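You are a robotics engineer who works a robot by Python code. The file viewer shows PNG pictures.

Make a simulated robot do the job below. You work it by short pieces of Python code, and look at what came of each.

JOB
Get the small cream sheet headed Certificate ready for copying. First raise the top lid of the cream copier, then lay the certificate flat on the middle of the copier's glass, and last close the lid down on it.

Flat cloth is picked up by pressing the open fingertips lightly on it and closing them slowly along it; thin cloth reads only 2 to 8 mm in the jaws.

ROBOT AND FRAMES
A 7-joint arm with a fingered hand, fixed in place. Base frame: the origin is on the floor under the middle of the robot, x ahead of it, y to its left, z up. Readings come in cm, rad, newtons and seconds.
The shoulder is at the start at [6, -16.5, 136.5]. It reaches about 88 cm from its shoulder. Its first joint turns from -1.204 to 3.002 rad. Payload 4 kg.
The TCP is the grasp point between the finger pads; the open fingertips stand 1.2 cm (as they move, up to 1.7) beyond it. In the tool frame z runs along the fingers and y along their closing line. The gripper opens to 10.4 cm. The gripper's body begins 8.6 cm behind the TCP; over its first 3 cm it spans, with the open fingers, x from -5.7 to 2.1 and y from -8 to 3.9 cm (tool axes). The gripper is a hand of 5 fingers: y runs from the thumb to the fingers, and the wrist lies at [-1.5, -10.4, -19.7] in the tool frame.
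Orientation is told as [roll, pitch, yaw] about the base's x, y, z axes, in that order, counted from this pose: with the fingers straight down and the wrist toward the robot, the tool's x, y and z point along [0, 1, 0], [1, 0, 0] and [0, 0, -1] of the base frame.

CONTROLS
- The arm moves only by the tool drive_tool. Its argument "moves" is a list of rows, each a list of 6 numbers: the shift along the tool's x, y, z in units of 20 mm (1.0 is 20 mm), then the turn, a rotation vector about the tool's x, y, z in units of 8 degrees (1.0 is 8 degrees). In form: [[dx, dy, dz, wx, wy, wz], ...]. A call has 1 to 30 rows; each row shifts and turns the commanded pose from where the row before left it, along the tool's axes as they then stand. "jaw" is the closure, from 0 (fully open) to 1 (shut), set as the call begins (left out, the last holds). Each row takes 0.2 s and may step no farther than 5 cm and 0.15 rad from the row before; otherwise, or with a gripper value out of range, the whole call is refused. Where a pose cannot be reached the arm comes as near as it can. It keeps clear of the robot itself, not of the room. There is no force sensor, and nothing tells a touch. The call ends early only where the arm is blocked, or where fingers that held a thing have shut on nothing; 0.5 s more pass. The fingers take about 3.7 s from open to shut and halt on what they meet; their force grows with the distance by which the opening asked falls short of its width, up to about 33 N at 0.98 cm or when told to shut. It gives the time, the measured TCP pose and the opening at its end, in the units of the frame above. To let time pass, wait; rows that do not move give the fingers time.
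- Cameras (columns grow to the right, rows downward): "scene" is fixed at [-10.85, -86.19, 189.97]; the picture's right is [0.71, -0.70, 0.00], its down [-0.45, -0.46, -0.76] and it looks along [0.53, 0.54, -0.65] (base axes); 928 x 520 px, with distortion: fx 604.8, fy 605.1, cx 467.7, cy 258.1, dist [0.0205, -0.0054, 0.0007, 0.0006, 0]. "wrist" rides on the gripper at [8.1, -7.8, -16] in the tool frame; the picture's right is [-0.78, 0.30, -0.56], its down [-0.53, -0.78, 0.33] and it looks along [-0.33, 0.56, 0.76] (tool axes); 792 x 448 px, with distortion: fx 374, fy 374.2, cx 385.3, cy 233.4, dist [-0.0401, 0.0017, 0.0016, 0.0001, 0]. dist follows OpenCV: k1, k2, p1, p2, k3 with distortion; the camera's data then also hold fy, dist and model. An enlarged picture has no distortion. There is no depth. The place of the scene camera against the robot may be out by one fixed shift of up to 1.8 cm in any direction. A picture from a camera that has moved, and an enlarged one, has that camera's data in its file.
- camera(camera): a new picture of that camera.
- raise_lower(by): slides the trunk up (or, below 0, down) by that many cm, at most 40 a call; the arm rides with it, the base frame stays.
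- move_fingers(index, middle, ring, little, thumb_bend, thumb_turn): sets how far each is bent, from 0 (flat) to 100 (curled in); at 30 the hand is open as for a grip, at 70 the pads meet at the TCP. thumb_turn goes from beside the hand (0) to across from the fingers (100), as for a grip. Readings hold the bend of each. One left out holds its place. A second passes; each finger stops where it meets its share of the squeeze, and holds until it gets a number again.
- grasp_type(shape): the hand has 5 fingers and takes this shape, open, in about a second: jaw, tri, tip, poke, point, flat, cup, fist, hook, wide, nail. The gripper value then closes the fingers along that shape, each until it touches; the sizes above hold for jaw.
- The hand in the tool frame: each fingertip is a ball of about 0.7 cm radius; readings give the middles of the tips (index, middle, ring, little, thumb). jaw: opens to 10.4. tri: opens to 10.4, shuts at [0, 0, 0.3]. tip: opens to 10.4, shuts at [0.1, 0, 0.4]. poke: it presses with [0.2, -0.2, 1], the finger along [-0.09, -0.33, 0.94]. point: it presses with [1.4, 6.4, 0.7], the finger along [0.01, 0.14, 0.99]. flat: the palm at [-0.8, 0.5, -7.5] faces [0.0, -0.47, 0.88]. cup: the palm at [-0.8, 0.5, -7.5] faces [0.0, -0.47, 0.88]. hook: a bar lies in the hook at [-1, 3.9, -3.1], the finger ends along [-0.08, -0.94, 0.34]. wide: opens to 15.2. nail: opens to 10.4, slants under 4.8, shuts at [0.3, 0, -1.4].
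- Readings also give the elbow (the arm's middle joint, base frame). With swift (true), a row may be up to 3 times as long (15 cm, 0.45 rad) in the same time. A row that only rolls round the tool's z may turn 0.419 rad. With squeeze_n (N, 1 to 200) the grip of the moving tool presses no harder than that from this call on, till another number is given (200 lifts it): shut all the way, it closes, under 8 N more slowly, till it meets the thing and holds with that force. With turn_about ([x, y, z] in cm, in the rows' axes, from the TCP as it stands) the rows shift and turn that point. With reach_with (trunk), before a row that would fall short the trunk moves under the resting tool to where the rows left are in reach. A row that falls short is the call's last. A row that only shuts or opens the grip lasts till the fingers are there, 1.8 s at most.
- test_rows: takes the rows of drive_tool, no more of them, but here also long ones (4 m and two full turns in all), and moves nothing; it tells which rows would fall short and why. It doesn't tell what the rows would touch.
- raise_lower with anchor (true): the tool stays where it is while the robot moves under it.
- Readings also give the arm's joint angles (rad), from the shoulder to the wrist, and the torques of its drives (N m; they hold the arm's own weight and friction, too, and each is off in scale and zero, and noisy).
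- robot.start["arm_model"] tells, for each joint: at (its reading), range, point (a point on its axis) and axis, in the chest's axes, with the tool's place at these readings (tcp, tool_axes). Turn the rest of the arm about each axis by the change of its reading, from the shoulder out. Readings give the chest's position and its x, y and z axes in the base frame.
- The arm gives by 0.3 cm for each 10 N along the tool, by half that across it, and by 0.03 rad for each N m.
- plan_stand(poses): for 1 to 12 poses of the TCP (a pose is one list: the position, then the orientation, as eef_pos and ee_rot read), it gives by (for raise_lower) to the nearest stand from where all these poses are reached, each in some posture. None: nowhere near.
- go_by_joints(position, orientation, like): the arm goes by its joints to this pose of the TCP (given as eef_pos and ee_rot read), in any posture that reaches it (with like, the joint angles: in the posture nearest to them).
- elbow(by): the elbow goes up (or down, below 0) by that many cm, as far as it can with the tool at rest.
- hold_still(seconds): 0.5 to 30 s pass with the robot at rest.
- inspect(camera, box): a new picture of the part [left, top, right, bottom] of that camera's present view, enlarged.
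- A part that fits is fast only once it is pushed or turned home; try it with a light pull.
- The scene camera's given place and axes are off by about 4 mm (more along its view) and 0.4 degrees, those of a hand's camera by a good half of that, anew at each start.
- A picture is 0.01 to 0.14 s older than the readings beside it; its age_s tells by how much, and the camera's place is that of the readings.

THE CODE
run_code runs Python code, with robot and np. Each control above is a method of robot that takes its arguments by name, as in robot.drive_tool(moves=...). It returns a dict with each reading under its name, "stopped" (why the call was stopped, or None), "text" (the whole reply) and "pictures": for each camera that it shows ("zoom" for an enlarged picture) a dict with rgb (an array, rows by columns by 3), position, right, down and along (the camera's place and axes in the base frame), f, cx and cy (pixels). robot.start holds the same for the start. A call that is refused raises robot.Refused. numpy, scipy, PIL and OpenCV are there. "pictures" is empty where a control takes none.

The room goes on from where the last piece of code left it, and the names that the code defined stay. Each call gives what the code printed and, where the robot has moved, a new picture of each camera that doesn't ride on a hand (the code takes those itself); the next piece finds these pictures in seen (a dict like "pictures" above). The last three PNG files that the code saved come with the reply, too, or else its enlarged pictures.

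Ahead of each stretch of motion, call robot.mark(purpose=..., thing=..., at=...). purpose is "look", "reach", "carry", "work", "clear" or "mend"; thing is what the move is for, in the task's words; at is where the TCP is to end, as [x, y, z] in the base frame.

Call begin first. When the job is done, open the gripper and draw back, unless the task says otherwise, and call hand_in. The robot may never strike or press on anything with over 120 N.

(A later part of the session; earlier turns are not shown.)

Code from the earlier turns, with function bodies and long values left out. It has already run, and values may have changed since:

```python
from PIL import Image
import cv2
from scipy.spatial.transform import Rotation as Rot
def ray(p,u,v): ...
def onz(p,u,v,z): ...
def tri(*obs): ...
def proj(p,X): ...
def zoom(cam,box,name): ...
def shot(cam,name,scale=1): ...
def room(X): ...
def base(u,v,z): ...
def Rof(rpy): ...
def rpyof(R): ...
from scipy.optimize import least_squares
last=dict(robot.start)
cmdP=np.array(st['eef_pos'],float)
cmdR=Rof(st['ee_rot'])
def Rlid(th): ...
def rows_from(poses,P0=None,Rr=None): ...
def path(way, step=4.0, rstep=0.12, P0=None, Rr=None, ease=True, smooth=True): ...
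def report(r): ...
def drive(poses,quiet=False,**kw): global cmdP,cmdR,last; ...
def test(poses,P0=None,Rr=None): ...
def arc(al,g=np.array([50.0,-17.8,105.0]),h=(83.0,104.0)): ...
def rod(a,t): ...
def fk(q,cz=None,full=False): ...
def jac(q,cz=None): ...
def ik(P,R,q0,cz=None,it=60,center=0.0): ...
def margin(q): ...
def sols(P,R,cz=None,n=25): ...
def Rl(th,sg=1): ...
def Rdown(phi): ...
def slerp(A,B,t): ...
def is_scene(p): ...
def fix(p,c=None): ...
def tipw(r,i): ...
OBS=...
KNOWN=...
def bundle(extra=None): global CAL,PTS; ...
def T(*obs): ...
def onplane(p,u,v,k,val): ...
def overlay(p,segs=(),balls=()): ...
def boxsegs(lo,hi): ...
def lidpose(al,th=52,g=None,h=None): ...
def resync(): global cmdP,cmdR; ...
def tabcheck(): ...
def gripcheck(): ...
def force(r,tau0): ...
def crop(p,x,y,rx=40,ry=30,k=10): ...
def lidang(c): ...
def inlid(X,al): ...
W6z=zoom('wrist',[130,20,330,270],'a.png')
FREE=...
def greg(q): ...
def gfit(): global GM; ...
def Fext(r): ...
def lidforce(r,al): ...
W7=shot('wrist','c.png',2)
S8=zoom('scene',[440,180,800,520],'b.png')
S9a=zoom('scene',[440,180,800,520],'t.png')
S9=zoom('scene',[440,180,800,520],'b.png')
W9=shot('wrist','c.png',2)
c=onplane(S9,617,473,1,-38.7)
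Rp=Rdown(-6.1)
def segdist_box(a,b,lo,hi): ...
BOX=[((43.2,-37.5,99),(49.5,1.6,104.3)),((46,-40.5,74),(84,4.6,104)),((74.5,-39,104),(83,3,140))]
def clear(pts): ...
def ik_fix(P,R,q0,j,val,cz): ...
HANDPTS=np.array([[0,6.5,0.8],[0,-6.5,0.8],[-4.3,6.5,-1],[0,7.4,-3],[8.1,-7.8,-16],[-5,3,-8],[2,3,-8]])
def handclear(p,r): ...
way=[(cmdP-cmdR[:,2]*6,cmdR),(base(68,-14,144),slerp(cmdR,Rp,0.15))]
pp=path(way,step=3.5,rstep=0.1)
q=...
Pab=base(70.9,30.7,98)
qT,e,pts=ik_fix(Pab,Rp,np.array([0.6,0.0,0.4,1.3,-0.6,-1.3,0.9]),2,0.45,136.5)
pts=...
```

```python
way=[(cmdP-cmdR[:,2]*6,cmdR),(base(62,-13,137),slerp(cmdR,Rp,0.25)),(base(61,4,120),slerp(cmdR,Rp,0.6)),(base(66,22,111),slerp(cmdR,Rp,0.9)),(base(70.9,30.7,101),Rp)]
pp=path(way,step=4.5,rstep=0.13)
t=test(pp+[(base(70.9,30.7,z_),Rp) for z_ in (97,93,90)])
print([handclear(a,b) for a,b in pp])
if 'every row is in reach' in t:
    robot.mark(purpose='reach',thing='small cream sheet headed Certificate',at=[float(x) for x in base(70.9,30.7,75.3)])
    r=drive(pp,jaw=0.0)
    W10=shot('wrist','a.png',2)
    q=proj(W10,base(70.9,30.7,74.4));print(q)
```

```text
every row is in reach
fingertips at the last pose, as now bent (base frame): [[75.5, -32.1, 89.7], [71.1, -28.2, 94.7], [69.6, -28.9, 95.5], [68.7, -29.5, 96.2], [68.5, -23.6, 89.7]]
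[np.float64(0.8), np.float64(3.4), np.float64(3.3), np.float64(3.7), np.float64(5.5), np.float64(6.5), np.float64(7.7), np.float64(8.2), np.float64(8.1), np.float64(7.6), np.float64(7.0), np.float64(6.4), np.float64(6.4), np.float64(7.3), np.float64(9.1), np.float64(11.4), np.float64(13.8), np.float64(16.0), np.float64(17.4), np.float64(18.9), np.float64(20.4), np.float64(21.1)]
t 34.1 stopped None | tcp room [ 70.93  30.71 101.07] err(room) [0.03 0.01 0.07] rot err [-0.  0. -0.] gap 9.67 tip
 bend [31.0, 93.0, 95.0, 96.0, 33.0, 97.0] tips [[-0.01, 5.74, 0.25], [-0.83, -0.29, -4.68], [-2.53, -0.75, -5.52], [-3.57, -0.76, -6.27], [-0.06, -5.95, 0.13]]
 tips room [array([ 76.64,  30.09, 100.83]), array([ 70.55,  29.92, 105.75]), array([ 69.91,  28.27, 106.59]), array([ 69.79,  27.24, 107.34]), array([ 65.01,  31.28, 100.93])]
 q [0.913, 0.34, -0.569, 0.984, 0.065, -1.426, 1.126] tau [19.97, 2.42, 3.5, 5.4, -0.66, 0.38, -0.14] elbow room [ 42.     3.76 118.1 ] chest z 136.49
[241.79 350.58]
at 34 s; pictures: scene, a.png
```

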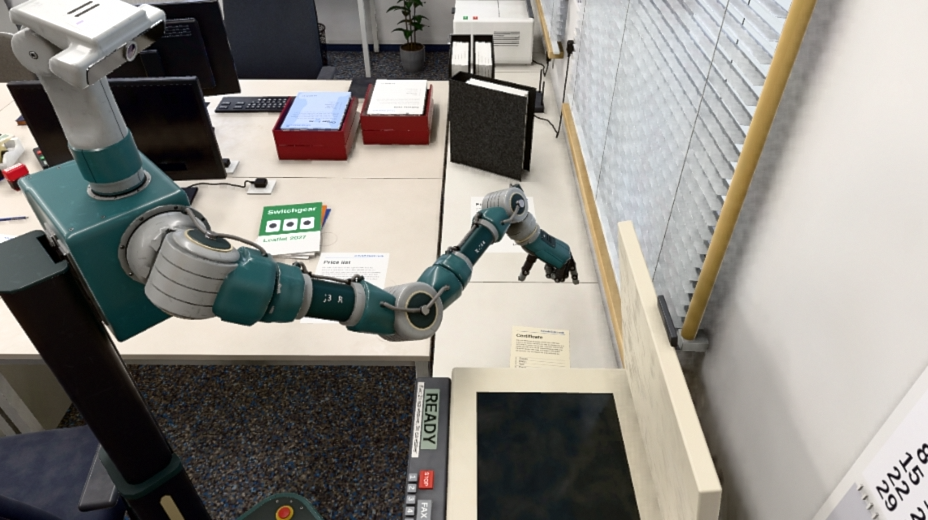

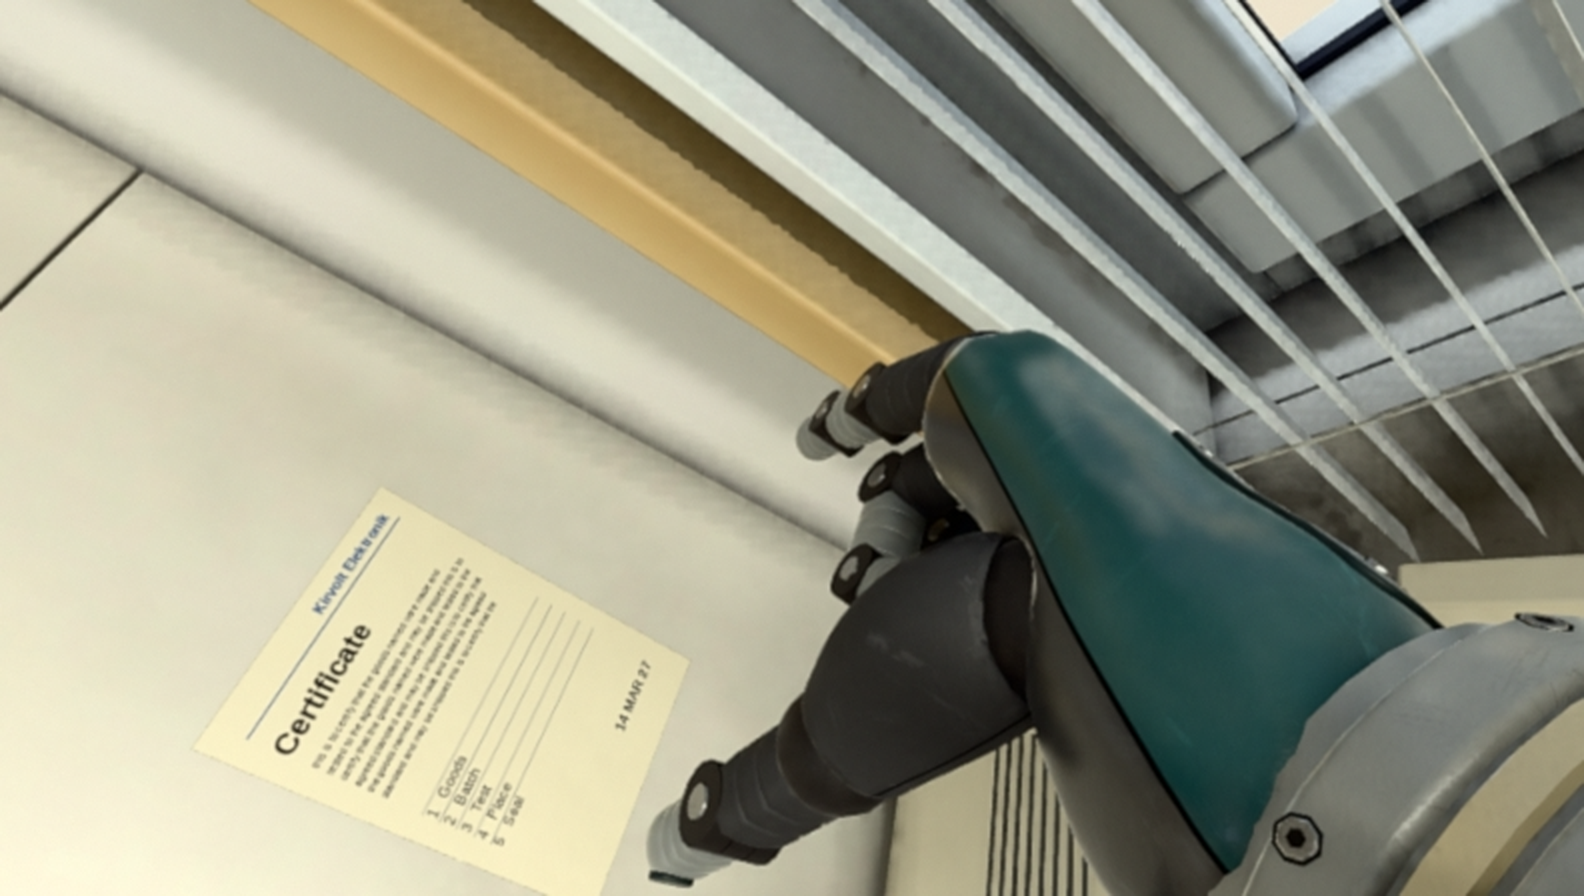

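```python
FREE.append((last['joint angles'],last['joint torques']));gfit()
R10state=dict(last)
W10z=zoom('wrist',[60,230,400,448],'a.png')
S10=zoom('scene',[440,310,700,520],'b.png')
S10h=zoom('scene',[470,220,624,306],'t.png')
Image.fromarray(overlay(S10h,(),[(tipw(last,0),0.7),(tipw(last,4),0.7)])).save('c.png')
```

```text
masses [ 5.33  0.03  0.89  1.66 -0.21 -0.16] rms 0.8131556325349604
at 37 s; pictures: b.png, t.png, c.png
```

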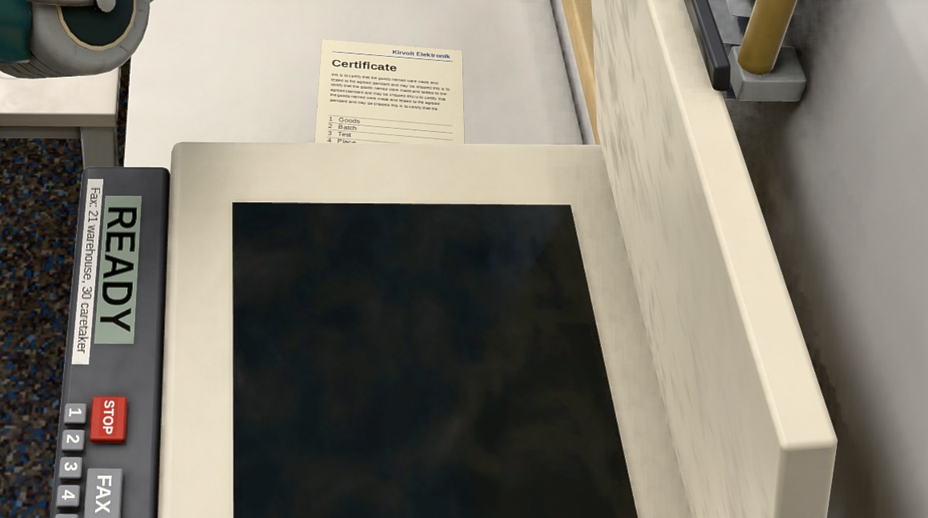

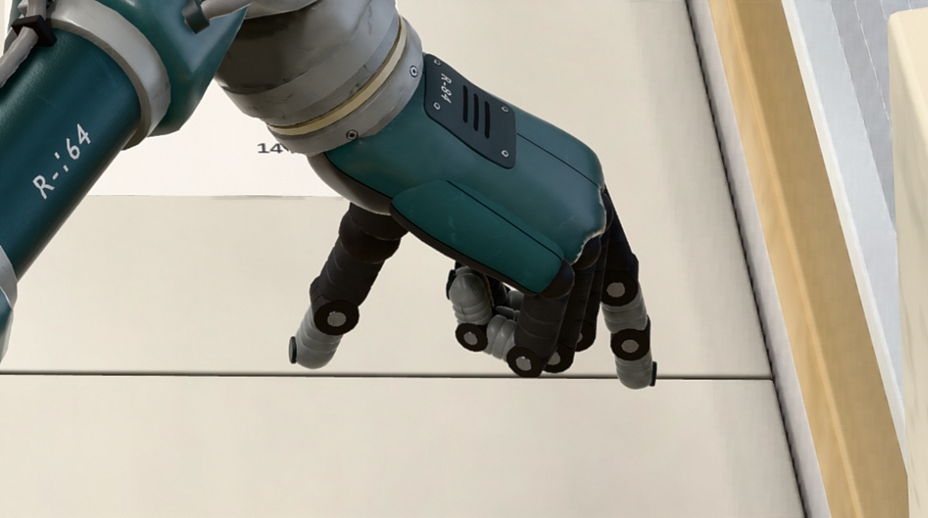

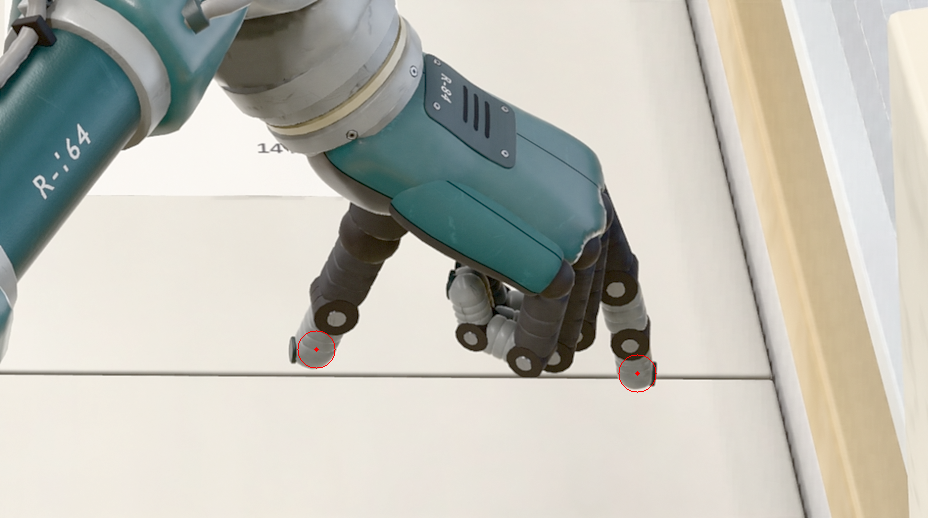

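```python
OBS['certTL']+=[(W10,96,374),(W6z,413.5,41),(S10,322.5,40)]
OBS['certTR']+=[(W10,190.3,243),(W6z,467.5,152),(S10,462,49.5)]
OBS['certBR']+=[(W10,345,330.3)]
OBS['glassFL']=[(S10,232.5,202.3),(W6z,304,149.5)]
OBS['glassBL']=[(S10,570.5,205),(W6z,503.5,412),(W9,132.7,132),(W7,182.3,179.5)]
KNOWN+=[(tipw(R10state,0),S10h,635,371),(tipw(R10state,4),S10h,315,348)]
bundle()
print(np.linalg.norm(PTS['certTL']-PTS['certTR']),np.linalg.norm(PTS['certTR']-PTS['certBR']))
for zz in (73.5,74,74.5):
    a,b,c=[onplane(W10,u_,v_,2,zz) for u_,v_ in ((96,374),(190.3,243),(345,330.3))];print(zz,np.linalg.norm(a-b),np.linalg.norm(b-c),(a+c)/2)
q=np.array(last['joint angles'])
for cz in (126,125,124):
    q2=q.copy()
    for zz in np.linspace(101-(136.5-cz),75.0,8): q2,e,pts=ik(base(70.9,30.7,zz),Rp,q2,cz,it=12,center=0.1)
    print(cz,q2,round(e,2),room(pts[3]),clear(pts))
t=test([(base(70.9,30.7,z_),Rp) for z_ in (97,93,90,88,87,86,85,84)])
```

```text
known [0.03 0.1 ]
  known [-0.   -0.01]
  known [ 0.01 -0.02]
  known [-0.09 -0.02]
  known [-0.1  -0.02]
  known [ 0.02 -0.02]
  known [0.02 0.18]
  known [0.01 0.05]
  known [-0.03  0.01]
cal [ 0.09 -1.23  0.33  0.14  0.11 -0.08 -0.08 -0.01 -0.37  0.06  0.19 -0.01] cost 10.379140377510954
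certTL [64.87 41.91 74.33]
certTR [79.44 40.4  74.35]
certBR [77.18 19.57 74.34]
certBL [62.52 21.16 74.34]
lidFL [ 51.12   2.86 106.66]
labTL [ 44.04   0.52 103.46]
labTR [ 45.14   0.47 103.5 ]
lcdTL [ 45.38  -1.01 103.53]
lcdTR [ 47.97  -1.02 103.5 ]
labBL [ 43.92 -14.42 103.48]
labBR [ 45.03 -14.42 103.45]
lcdBL [ 45.28 -12.92 103.47]
lcdBR [ 47.88 -12.95 103.45]
led [46.41  0.24 79.33]
fireBR [74.81 72.27 74.34]
fireBL [53.92 71.68 74.34]
priceBR [28.9  44.6  72.25]
glassFL [ 54.48  -2.   104.04]
glassBL [ 78.42  -2.25 104.07]
14.646785364280502 20.956298549107554
73.5 14.96223718253171 21.290223953282887 [71.17 30.61 73.5 ]
74 14.790957848015497 21.046505360539484 [71.08 30.71 74.  ]
74.5 14.61967851349928 20.8027867677961 [71.   30.81 74.5 ]
126 [ 1.03  0.1  -0.64  0.12 -0.03 -0.79  1.27] 0.11 [ 38.74  11.88 109.9 ] 11.3
125 [ 0.97  0.16 -0.64  0.32 -0.01 -0.91  1.25] 0.01 [ 39.25   9.59 107.12] 8.6
124 [ 0.94  0.19 -0.63  0.43 -0.01 -0.98  1.24] 0.02 [ 39.54   8.34 105.36] 7.3
would fall short: row 7, 8 (row 7: the arm is stretched; short by 0.5 cm and 0.0 rad; the last pose is in reach with the trunk moved by -15.0 cm; with reach_with the robot looks for a place from which the rows are in reach)
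fingertips at the last pose, as now bent (base frame): [[75.7, -32.4, 83.9], [71.1, -28.2, 88.7], [69.7, -28.9, 89.5], [68.7, -29.5, 90.2], [68.3, -23.3, 83.8]]
at 39 s; pictures: scene
```

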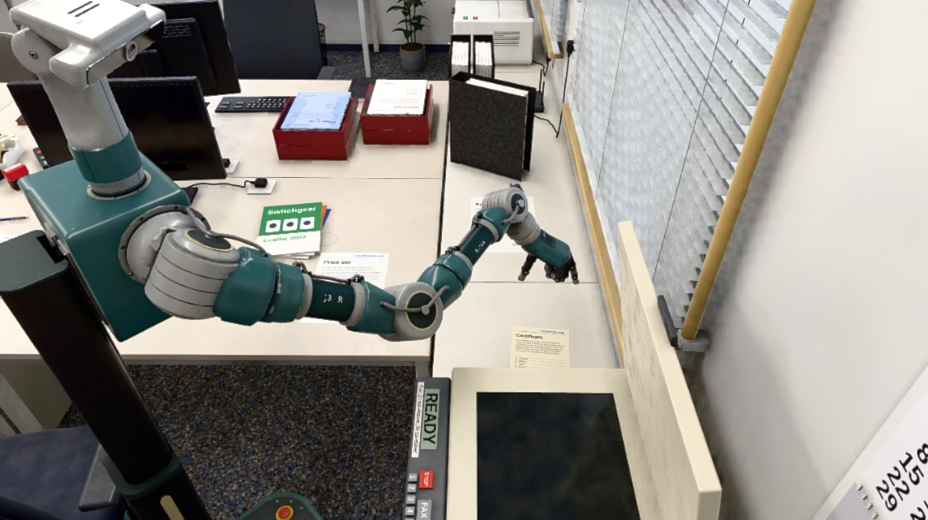

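```python
BOX=[((43.2,-37.5,100),(49.5,1.7,104.0)),((49.3,-40.5,96),(84,4.8,104.1)),((45.5,-40,74),(84,4.0,97)),((74.5,-39,104),(83,3,140))]
r=robot.grasp_type(shape='jaw');last=r
r=drive(path([(base(71.1,31.1,88.5),Rp)],step=3.5))
q=np.array(last['joint angles']);pts=fk(q,last['chest position'][2]-11.8,True)[2];print('after sinking',room(pts[3]),clear(pts))
```

```text
t 44.0 stopped None | tcp room [71.24 30.74 88.49] err(room) [ 0.14 -0.36 -0.01] rot err [-0.  0.  0.] gap 10.31 jaw
 bend [31.0, 30.0, 30.0, 31.0, 33.0, 97.0] tips [[0.58, 5.67, 0.37], [-1.12, 5.91, 0.37], [-2.69, 5.85, -0.02], [-4.31, 5.61, -1.91], [-0.06, -5.95, 0.13]]
 tips room [array([76.94, 30.71, 88.14]), array([76.99, 28.99, 88.14]), array([76.76, 27.44, 88.52]), array([76.34, 25.85, 90.41]), array([65.32, 31.32, 88.34])]
 q [0.902, 0.215, -0.595, 0.548, -0.024, -1.049, 1.223] tau [20.66, 2.09, 2.08, 5.29, -0.63, 0.37, -0.14] elbow room [ 39.5    7.28 117.02] chest z 136.49
after sinking [ 39.66   7.14 105.24] 6.6
at 44 s; pictures: scene
```

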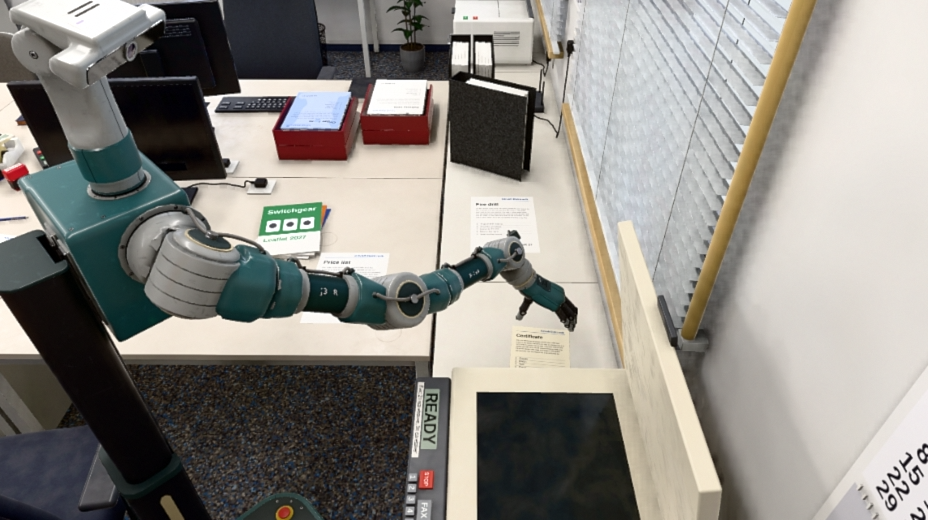

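```python
r=robot.elbow(by=-3);last=r;report(r)
q=np.array(last['joint angles']);pts=fk(q,last['chest position'][2]-11.8,True)[2];cl=clear(pts);print('after sinking',room(pts[3]),cl)
if cl>8:
    r=robot.raise_lower(by=-11.8);last=r;cmdP=cmdP+np.array([0,0,-11.8]);report(r)
    W11=shot('wrist','a.png',2)
    S11=zoom('scene',[340,250,620,410],'b.png')
```

```text
t 44.7 stopped None | tcp room [71.19 30.91 88.56] err(room) [ 0.09 -0.19  0.06] rot err [ 0.  0. -0.] gap 10.31 jaw
 bend [31.0, 30.0, 30.0, 31.0, 33.0, 97.0] tips [[0.58, 5.67, 0.37], [-1.12, 5.91, 0.37], [-2.69, 5.85, -0.02], [-4.31, 5.61, -1.91], [-0.06, -5.95, 0.13]]
 tips room [array([76.89, 30.88, 88.19]), array([76.95, 29.17, 88.19]), array([76.72, 27.61, 88.58]), array([76.31, 26.03, 90.47]), array([65.27, 31.47, 88.43])]
 q [0.892, 0.182, -0.471, 0.534, -0.126, -1.04, 1.183] tau [19.81, 2.33, 1.21, 6.14, -0.71, 0.36, -0.07] elbow room [ 38.95   7.66 116.81] chest z 136.56
after sinking [ 39.03   7.78 105.04] 7.4
at 45 s; pictures: scene
```

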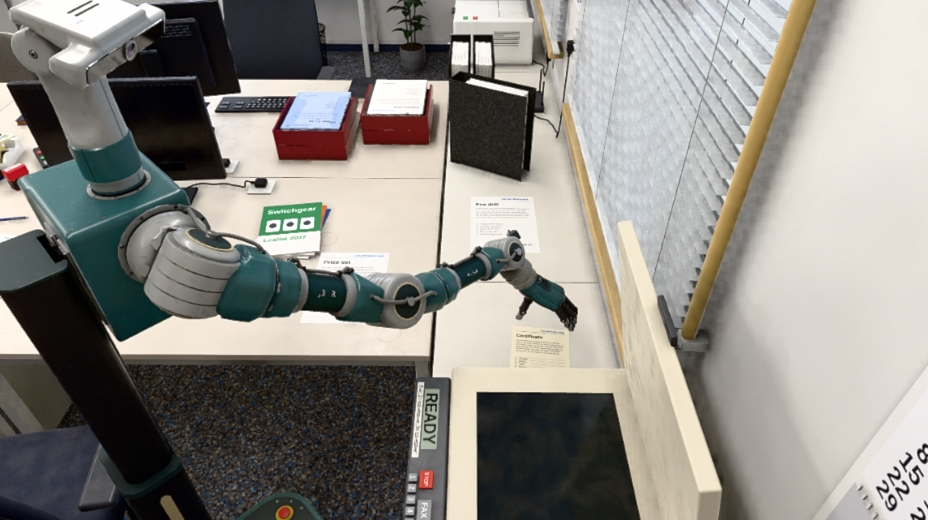

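```python
E=zoom('scene',[330,250,484,336],'t.png')
q=np.array(last['joint angles']);p_,r_,pts,axs=fk(q,last['chest position'][2],True)
print(room(axs[3]))
Image.fromarray(overlay(E,[(room(pts[3]-axs[3]*4),room(pts[3]+axs[3]*4)),(room(pts[3]),room(pts[5])),(room(pts[3]),room(pts[1]))],[(np.array(last['elbow']),5),(np.array(last['elbow']),6)])).save('t.png')
```

```text
[ 0.73 -0.51  0.45]
at 45 s; pictures: t.png
```

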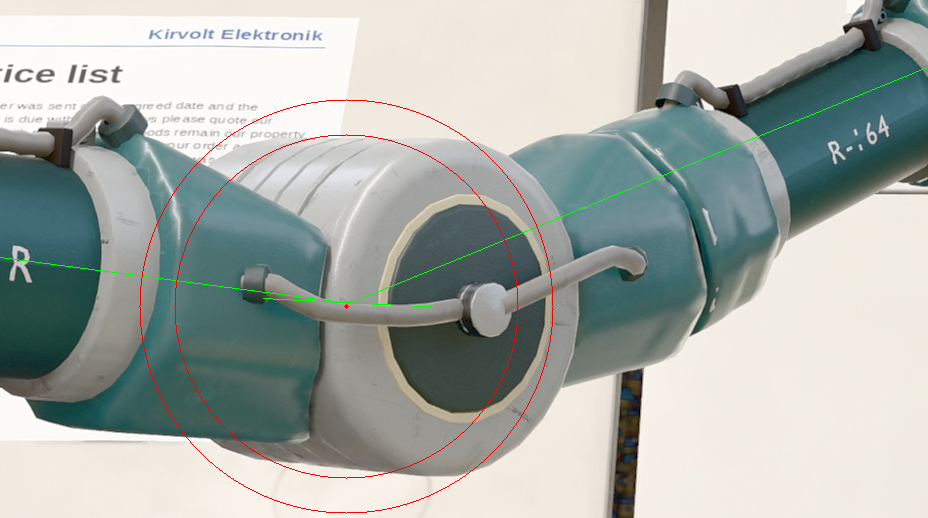

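```python
Rp2=Rp@Rot.from_rotvec([-0.012,0,0]).as_matrix()
r=drive(path([(base(71.1,31.3,87.1),Rp2)],step=1.0))
q=np.array(last['joint angles']);pts=fk(q,last['chest position'][2]-11.0,True)[2];cl=clear(pts);print('after sinking',room(pts[3]),cl)
if cl>8.5:
    r=robot.raise_lower(by=-11.0);last=r;cmdP=cmdP+np.array([0,0,-11.0]);report(r)
    W11=shot('wrist','a.png',2)
    S11=zoom('scene',[340,250,620,410],'b.png')
```

```text
t 45.5 stopped None | tcp room [71.01 31.18 87.28] err(room) [-0.09 -0.12  0.18] rot err [ 0.  0. -0.] gap 10.31 jaw
 bend [31.0, 30.0, 30.0, 31.0, 33.0, 97.0] tips [[0.58, 5.67, 0.37], [-1.12, 5.91, 0.37], [-2.69, 5.85, -0.02], [-4.31, 5.61, -1.91], [-0.06, -5.95, 0.13]]
 tips room [array([76.71, 31.17, 86.97]), array([76.77, 29.45, 86.97]), array([76.55, 27.89, 87.35]), array([76.12, 26.31, 89.24]), array([65.08, 31.73, 87.09])]
 q [0.922, 0.154, -0.485, 0.422, -0.147, -0.967, 1.218] tau [20.04, 1.68, 0.97, 6.21, -0.76, 0.22, -0.07] elbow room [ 38.77   9.07 117.46] chest z 136.56
after sinking [ 38.84   8.95 106.57] 8.8
t 47.5 stopped None | tcp room [71.14 31.1  76.25] err(room) [ 0.04 -0.2   0.15] rot err [0. 0. 0.] gap 10.31 jaw
 bend [31.0, 30.0, 30.0, 31.0, 33.0, 97.0] tips [[0.58, 5.67, 0.37], [-1.12, 5.91, 0.37], [-2.69, 5.85, -0.02], [-4.31, 5.61, -1.91], [-0.06, -5.95, 0.13]]
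 tips room [array([76.84, 31.06, 75.93]), array([76.9 , 29.35, 75.93]), array([76.67, 27.79, 76.31]), array([76.24, 26.2 , 78.2 ]), array([65.22, 31.68, 76.07])]
 q [0.916, 0.14, -0.417, 0.421, -0.204, -0.963, 1.201] tau [20.68, 1.44, 0.59, 5.88, -0.72, 0.38, -0.07] elbow room [ 38.47   8.86 106.74] chest z 125.59
at 48 s; pictures: scene, a.png, b.png
```

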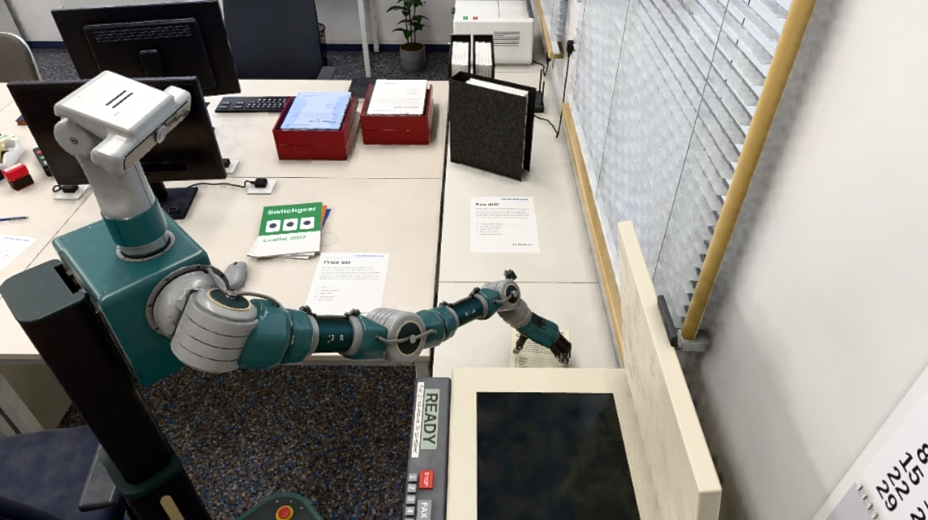

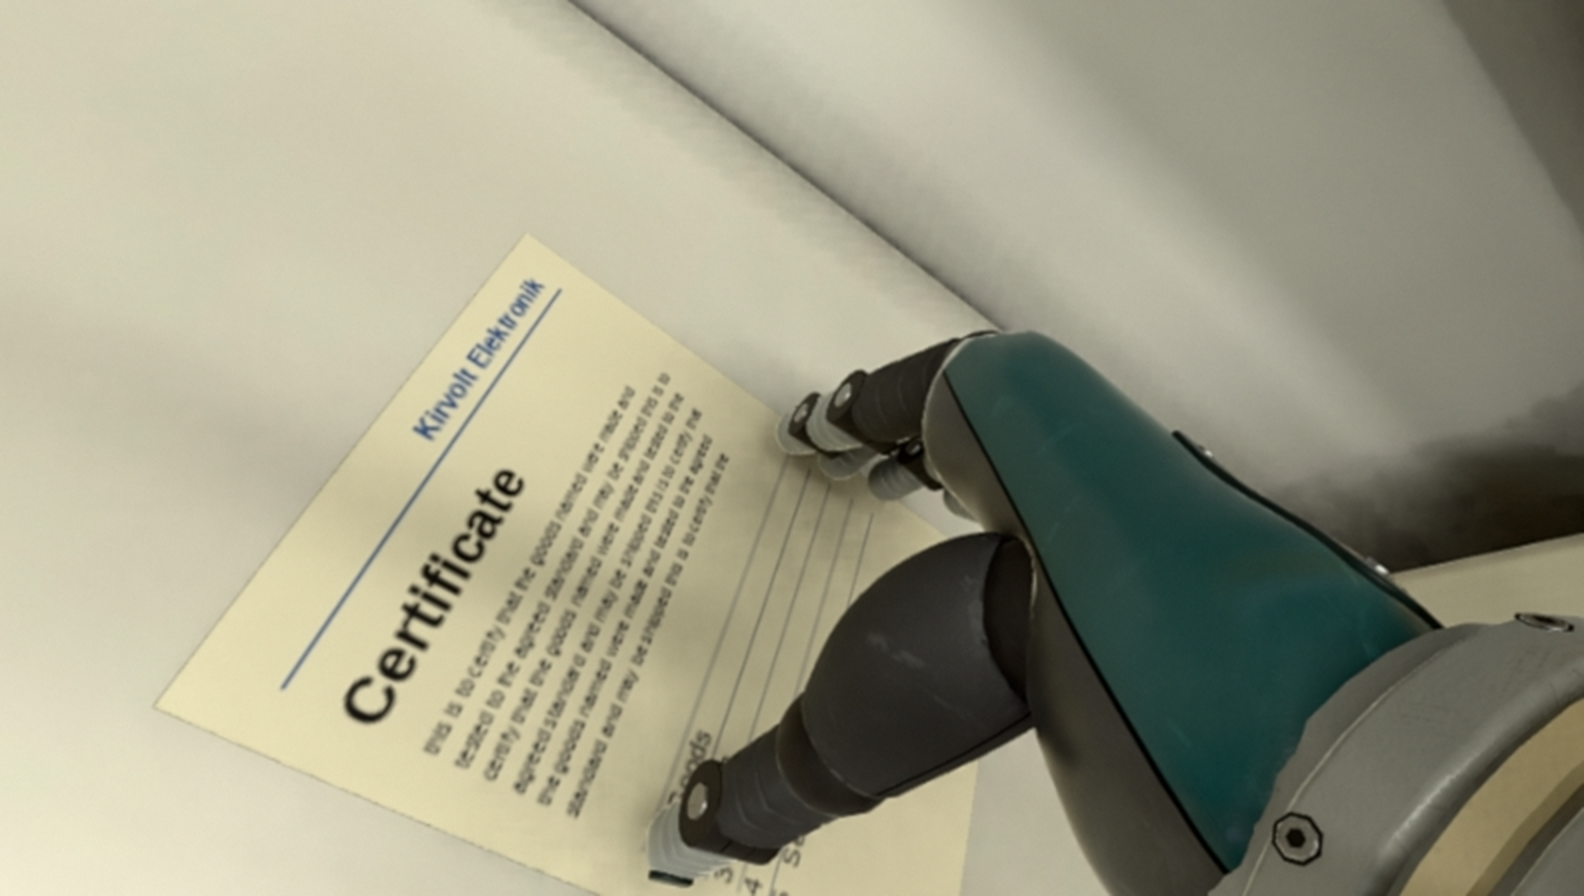

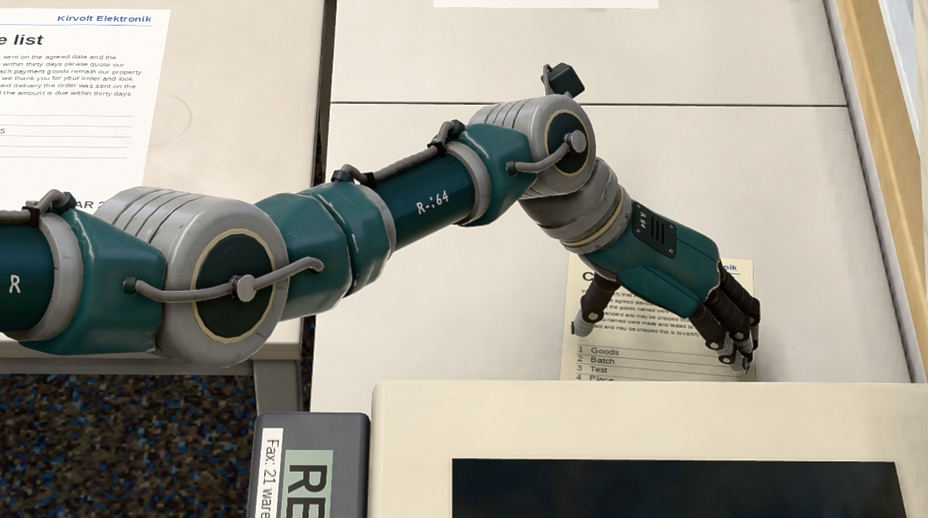

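```python
FREE.append((last['joint angles'],last['joint torques']));gfit()
R11state=dict(last)
print(T((W11,77,353.5),(S10,322.5,40)),T((W11,264,116),(S10,462,49.5)),T((W11,264,116),(W10,190.3,243)))
Rp3=Rp@Rot.from_rotvec([-0.016,0,0]).as_matrix()
pp=[(cmdP+np.array([0,0,-d]),Rp3) for d in (0.5,0.9,1.15,1.25)]
t=test(pp)
if 'every row is in reach' in t:
    r=drive(pp);print('F',force(last,np.array(R11state['joint torques'])))
    W12=shot('wrist','a.png',2)
```

```text
masses [ 5.83 -0.37  1.04  1.63 -0.17 -0.14] rms 0.8432133581826317
(array([64.82, 41.99, 74.17]), [0.06, 0.06]) (array([79.4 , 40.37, 74.36]), [0.1, 0.1]) (array([79.58, 40.35, 74.02]), [0.02, 0.02])
every row is in reach
fingertips at the last pose, as now bent (base frame): [[76.6, -31.6, 74.7], [75.4, -32.9, 74.7], [74.2, -33.9, 75.1], [72.7, -34.6, 76.9], [68.8, -23.1, 74.6]]
t 48.6 stopped None | tcp room [71.13 31.29 75.05] err(room) [ 0.03 -0.01  0.2 ] rot err [-0.  0.  0.] gap 10.3 jaw
 bend [31.0, 30.0, 30.0, 31.0, 33.0, 97.0] tips [[0.58, 5.67, 0.37], [-1.12, 5.91, 0.37], [-2.69, 5.85, -0.02], [-4.31, 5.61, -1.91], [-0.06, -5.95, 0.13]]
 tips room [array([76.83, 31.27, 74.78]), array([76.89, 29.55, 74.78]), array([76.66, 28.  , 75.17]), array([76.21, 26.41, 77.05]), array([65.21, 31.87, 74.81])]
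 q [0.986, 0.101, -0.436, 0.227, -0.236, -0.85, 1.255] tau [18.63, 1.45, 0.31, 4.49, -0.45, 0.15, -0.09] elbow room [ 38.53  11.04 108.15] chest z 125.55
F [-0.12 -0.31 -3.34]
at 49 s; pictures: scene, a.png
```

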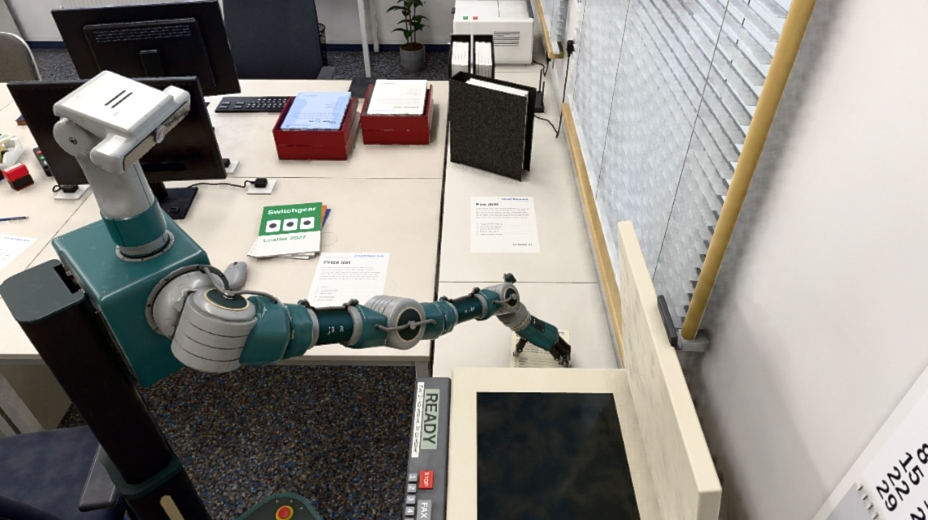

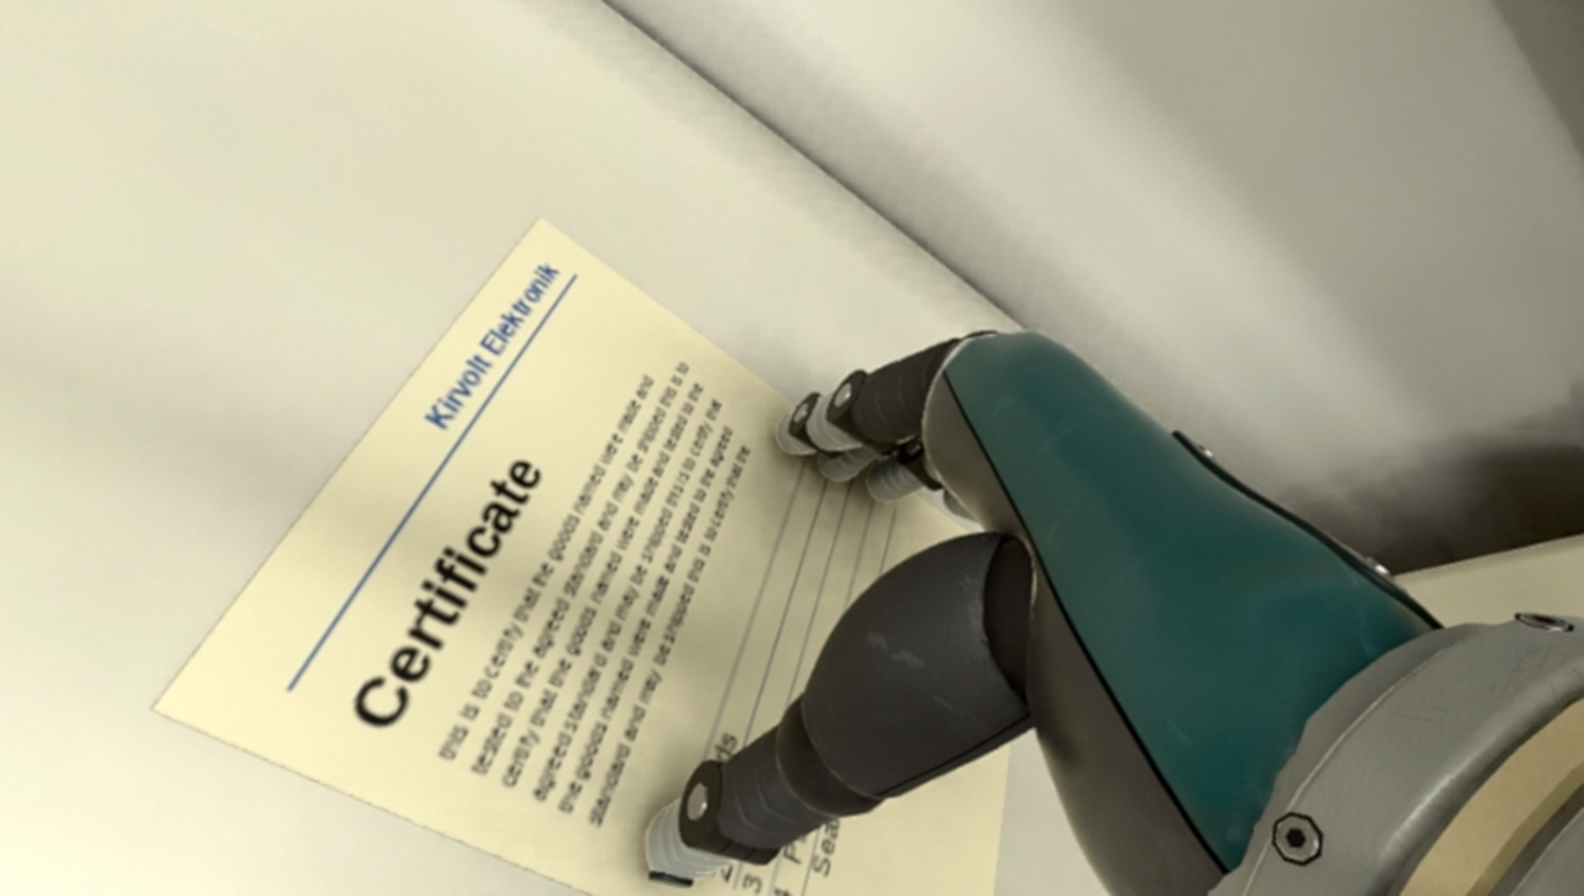

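```python
r=drive([(cmdP+np.array([0,0,-0.05]),Rp3)]*5,jaw=0.25,squeeze_n=7);print('F',force(last,np.array(R11state['joint torques'])))
W13=shot('wrist','a.png',2)
S13=zoom('scene',[465,295,619,381],'b.png')
```

```text
t 50.8 stopped None | tcp room [71.15 31.32 75.23] err(room) [0.05 0.02 0.43] rot err [-0.  0.  0.] gap 7.91 jaw
 bend [40.0, 40.0, 40.0, 40.0, 39.0, 99.0] tips [[0.58, 4.51, 0.44], [-1.18, 4.57, 0.39], [-2.68, 4.62, -0.07], [-4.24, 4.68, -1.39], [-0.01, -4.92, 0.32]]
 tips room [array([75.7 , 31.41, 74.87]), array([75.57, 29.66, 74.92]), array([75.46, 28.16, 75.37]), array([75.33, 26.6 , 76.69]), array([66.26, 31.83, 74.83])]
 q [0.993, 0.099, -0.435, 0.215, -0.232, -0.845, 1.25] tau [16.92, 0.77, 0.44, 4.36, -0.23, -0.06, -0.11] elbow room [ 38.44  11.19 108.64] chest z 125.54
F [-1.7  -0.44 -4.22]
at 51 s; pictures: scene, a.png, b.png
```

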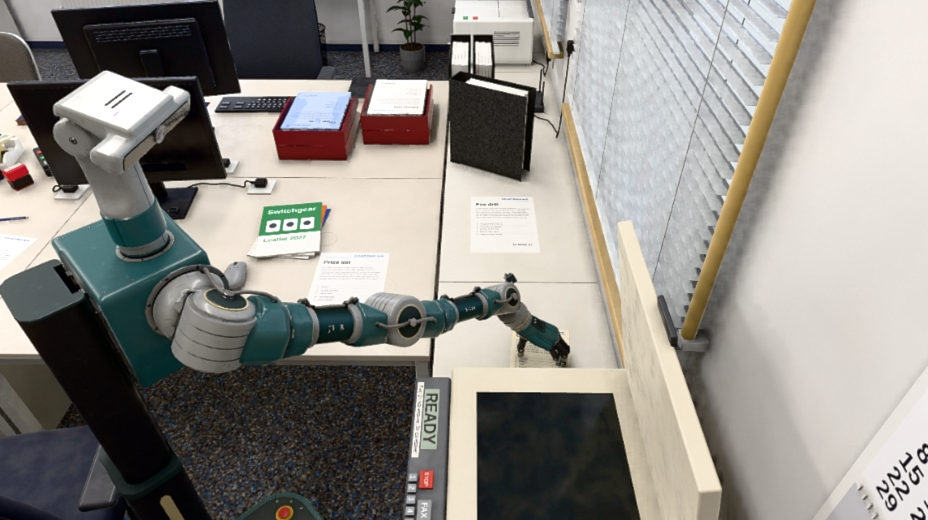

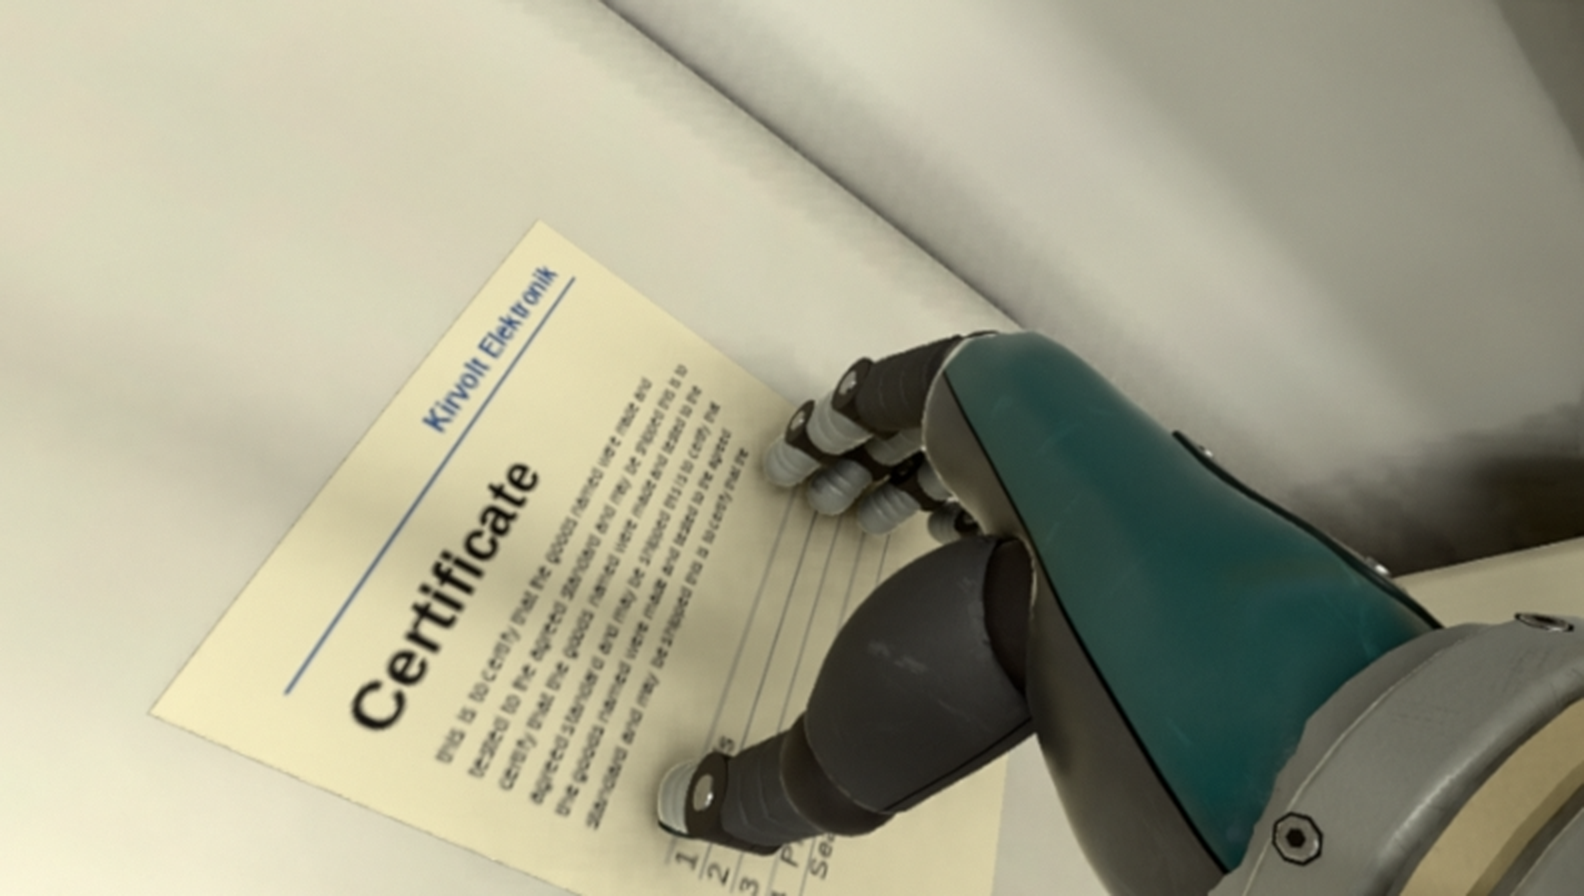

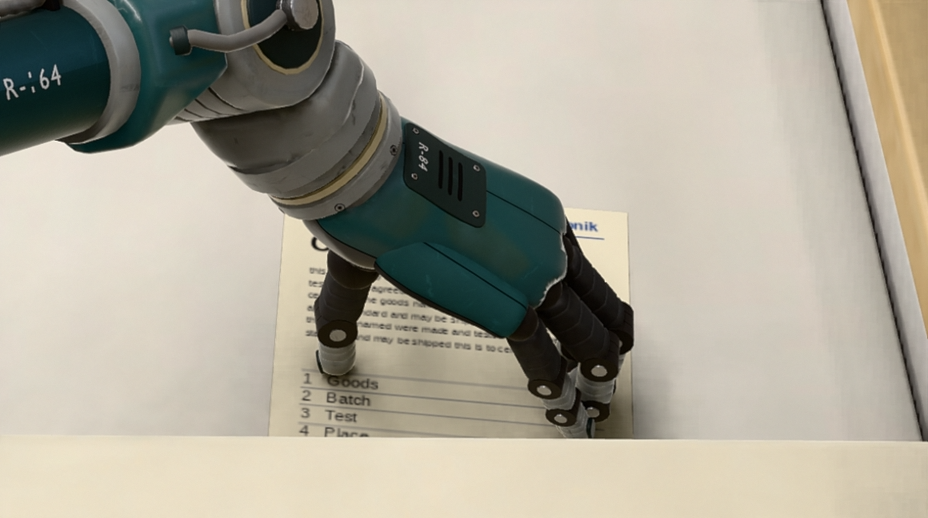

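```python
robot.mark(purpose='mend',thing='small cream sheet headed Certificate',at=[float(x) for x in cmdP])
r=drive([(cmdP,cmdR)],jaw=0.0,squeeze_n=20)
r=robot.raise_lower(by=-0.6);last=r;cmdP=cmdP+np.array([0,0,-0.6]);report(r);print('F',force(last,np.array(R11state['joint torques'])))
W14a=shot('wrist','c.png',2)
r=drive([(cmdP,cmdR)],jaw=0.2);print('F',force(last,np.array(R11state['joint torques'])))
W14=shot('wrist','a.png',2)
S14=zoom('scene',[465,295,619,381],'b.png')
```

```text
t 52.4 stopped None | tcp room [71.21 31.27 75.08] err(room) [ 0.11 -0.03  0.28] rot err [-0.01  0.   -0.  ] gap 10.18 jaw
 bend [31.0, 31.0, 30.0, 33.0, 30.0, 97.0] tips [[0.58, 5.72, 0.29], [-1.15, 5.84, 0.33], [-2.75, 5.8, -0.02], [-4.17, 5.39, -1.79], [-0.04, -5.91, 0.16]]
 tips room [array([76.97, 31.24, 74.91]), array([76.9 , 29.5 , 74.87]), array([76.69, 27.92, 75.22]), array([76.09, 26.55, 76.98]), array([65.34, 31.85, 74.8 ])]
 q [1.009, 0.089, -0.442, 0.175, -0.243, -0.824, 1.265] tau [18.35, 0.31, 0.65, 4.4, -0.11, 0.04, -0.18] elbow room [ 38.68  11.9  108.83] chest z 125.54
t 53.3 stopped None | tcp room [71.3  31.36 74.88] err(room) [0.2  0.06 0.68] rot err [-0.02  0.   -0.  ] gap 9.55 jaw
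 bend [31.0, 31.0, 30.0, 33.0, 35.0, 98.0] tips [[0.58, 5.72, 0.29], [-1.08, 5.85, 0.42], [-2.75, 5.8, -0.02], [-4.17, 5.39, -1.79], [0.04, -5.94, 0.14]]
 tips room [array([77.05, 31.34, 74.77]), array([77.01, 29.67, 74.65]), array([76.77, 28.02, 75.08]), array([76.16, 26.65, 76.84]), array([65.4 , 32.03, 74.55])]
 q [1.016, 0.082, -0.396, 0.164, -0.298, -0.82, 1.269] tau [12.89, -0.21, 0.66, 2.23, 0.49, 0.12, -0.08] elbow room [ 38.66  11.86 108.62] chest z 125.07
F [ -0.32   1.78 -12.88]
t 55.1 stopped None | tcp room [70.96 31.56 75.37] err(room) [-0.14  0.26  1.17] rot err [ 0.01  0.01 -0.  ] gap 7.04 jaw
 bend [46.0, 43.0, 38.0, 39.0, 43.0, 100.0] tips [[0.66, 3.59, 0.57], [-1.09, 4.18, 0.45], [-2.68, 4.87, 0.09], [-4.35, 4.88, -1.42], [-0.11, -3.44, 0.43]]
 tips room [array([74.6 , 31.86, 74.82]), array([75.01, 30.05, 74.92]), array([75.53, 28.4 , 75.27]), array([75.36, 26.72, 76.76]), array([67.53, 31.82, 74.93])]
 q [1.028, 0.084, -0.374, 0.155, -0.269, -0.82, 1.229] tau [10.47, 3.68, -0.01, 0.67, -0.43, -0.14, -0.2] elbow room [ 38.52  11.88 109.13] chest z 125.02
F [  5.95  -0.69 -17.61]
at 55 s; pictures: scene, c.png, a.png, b.png
```

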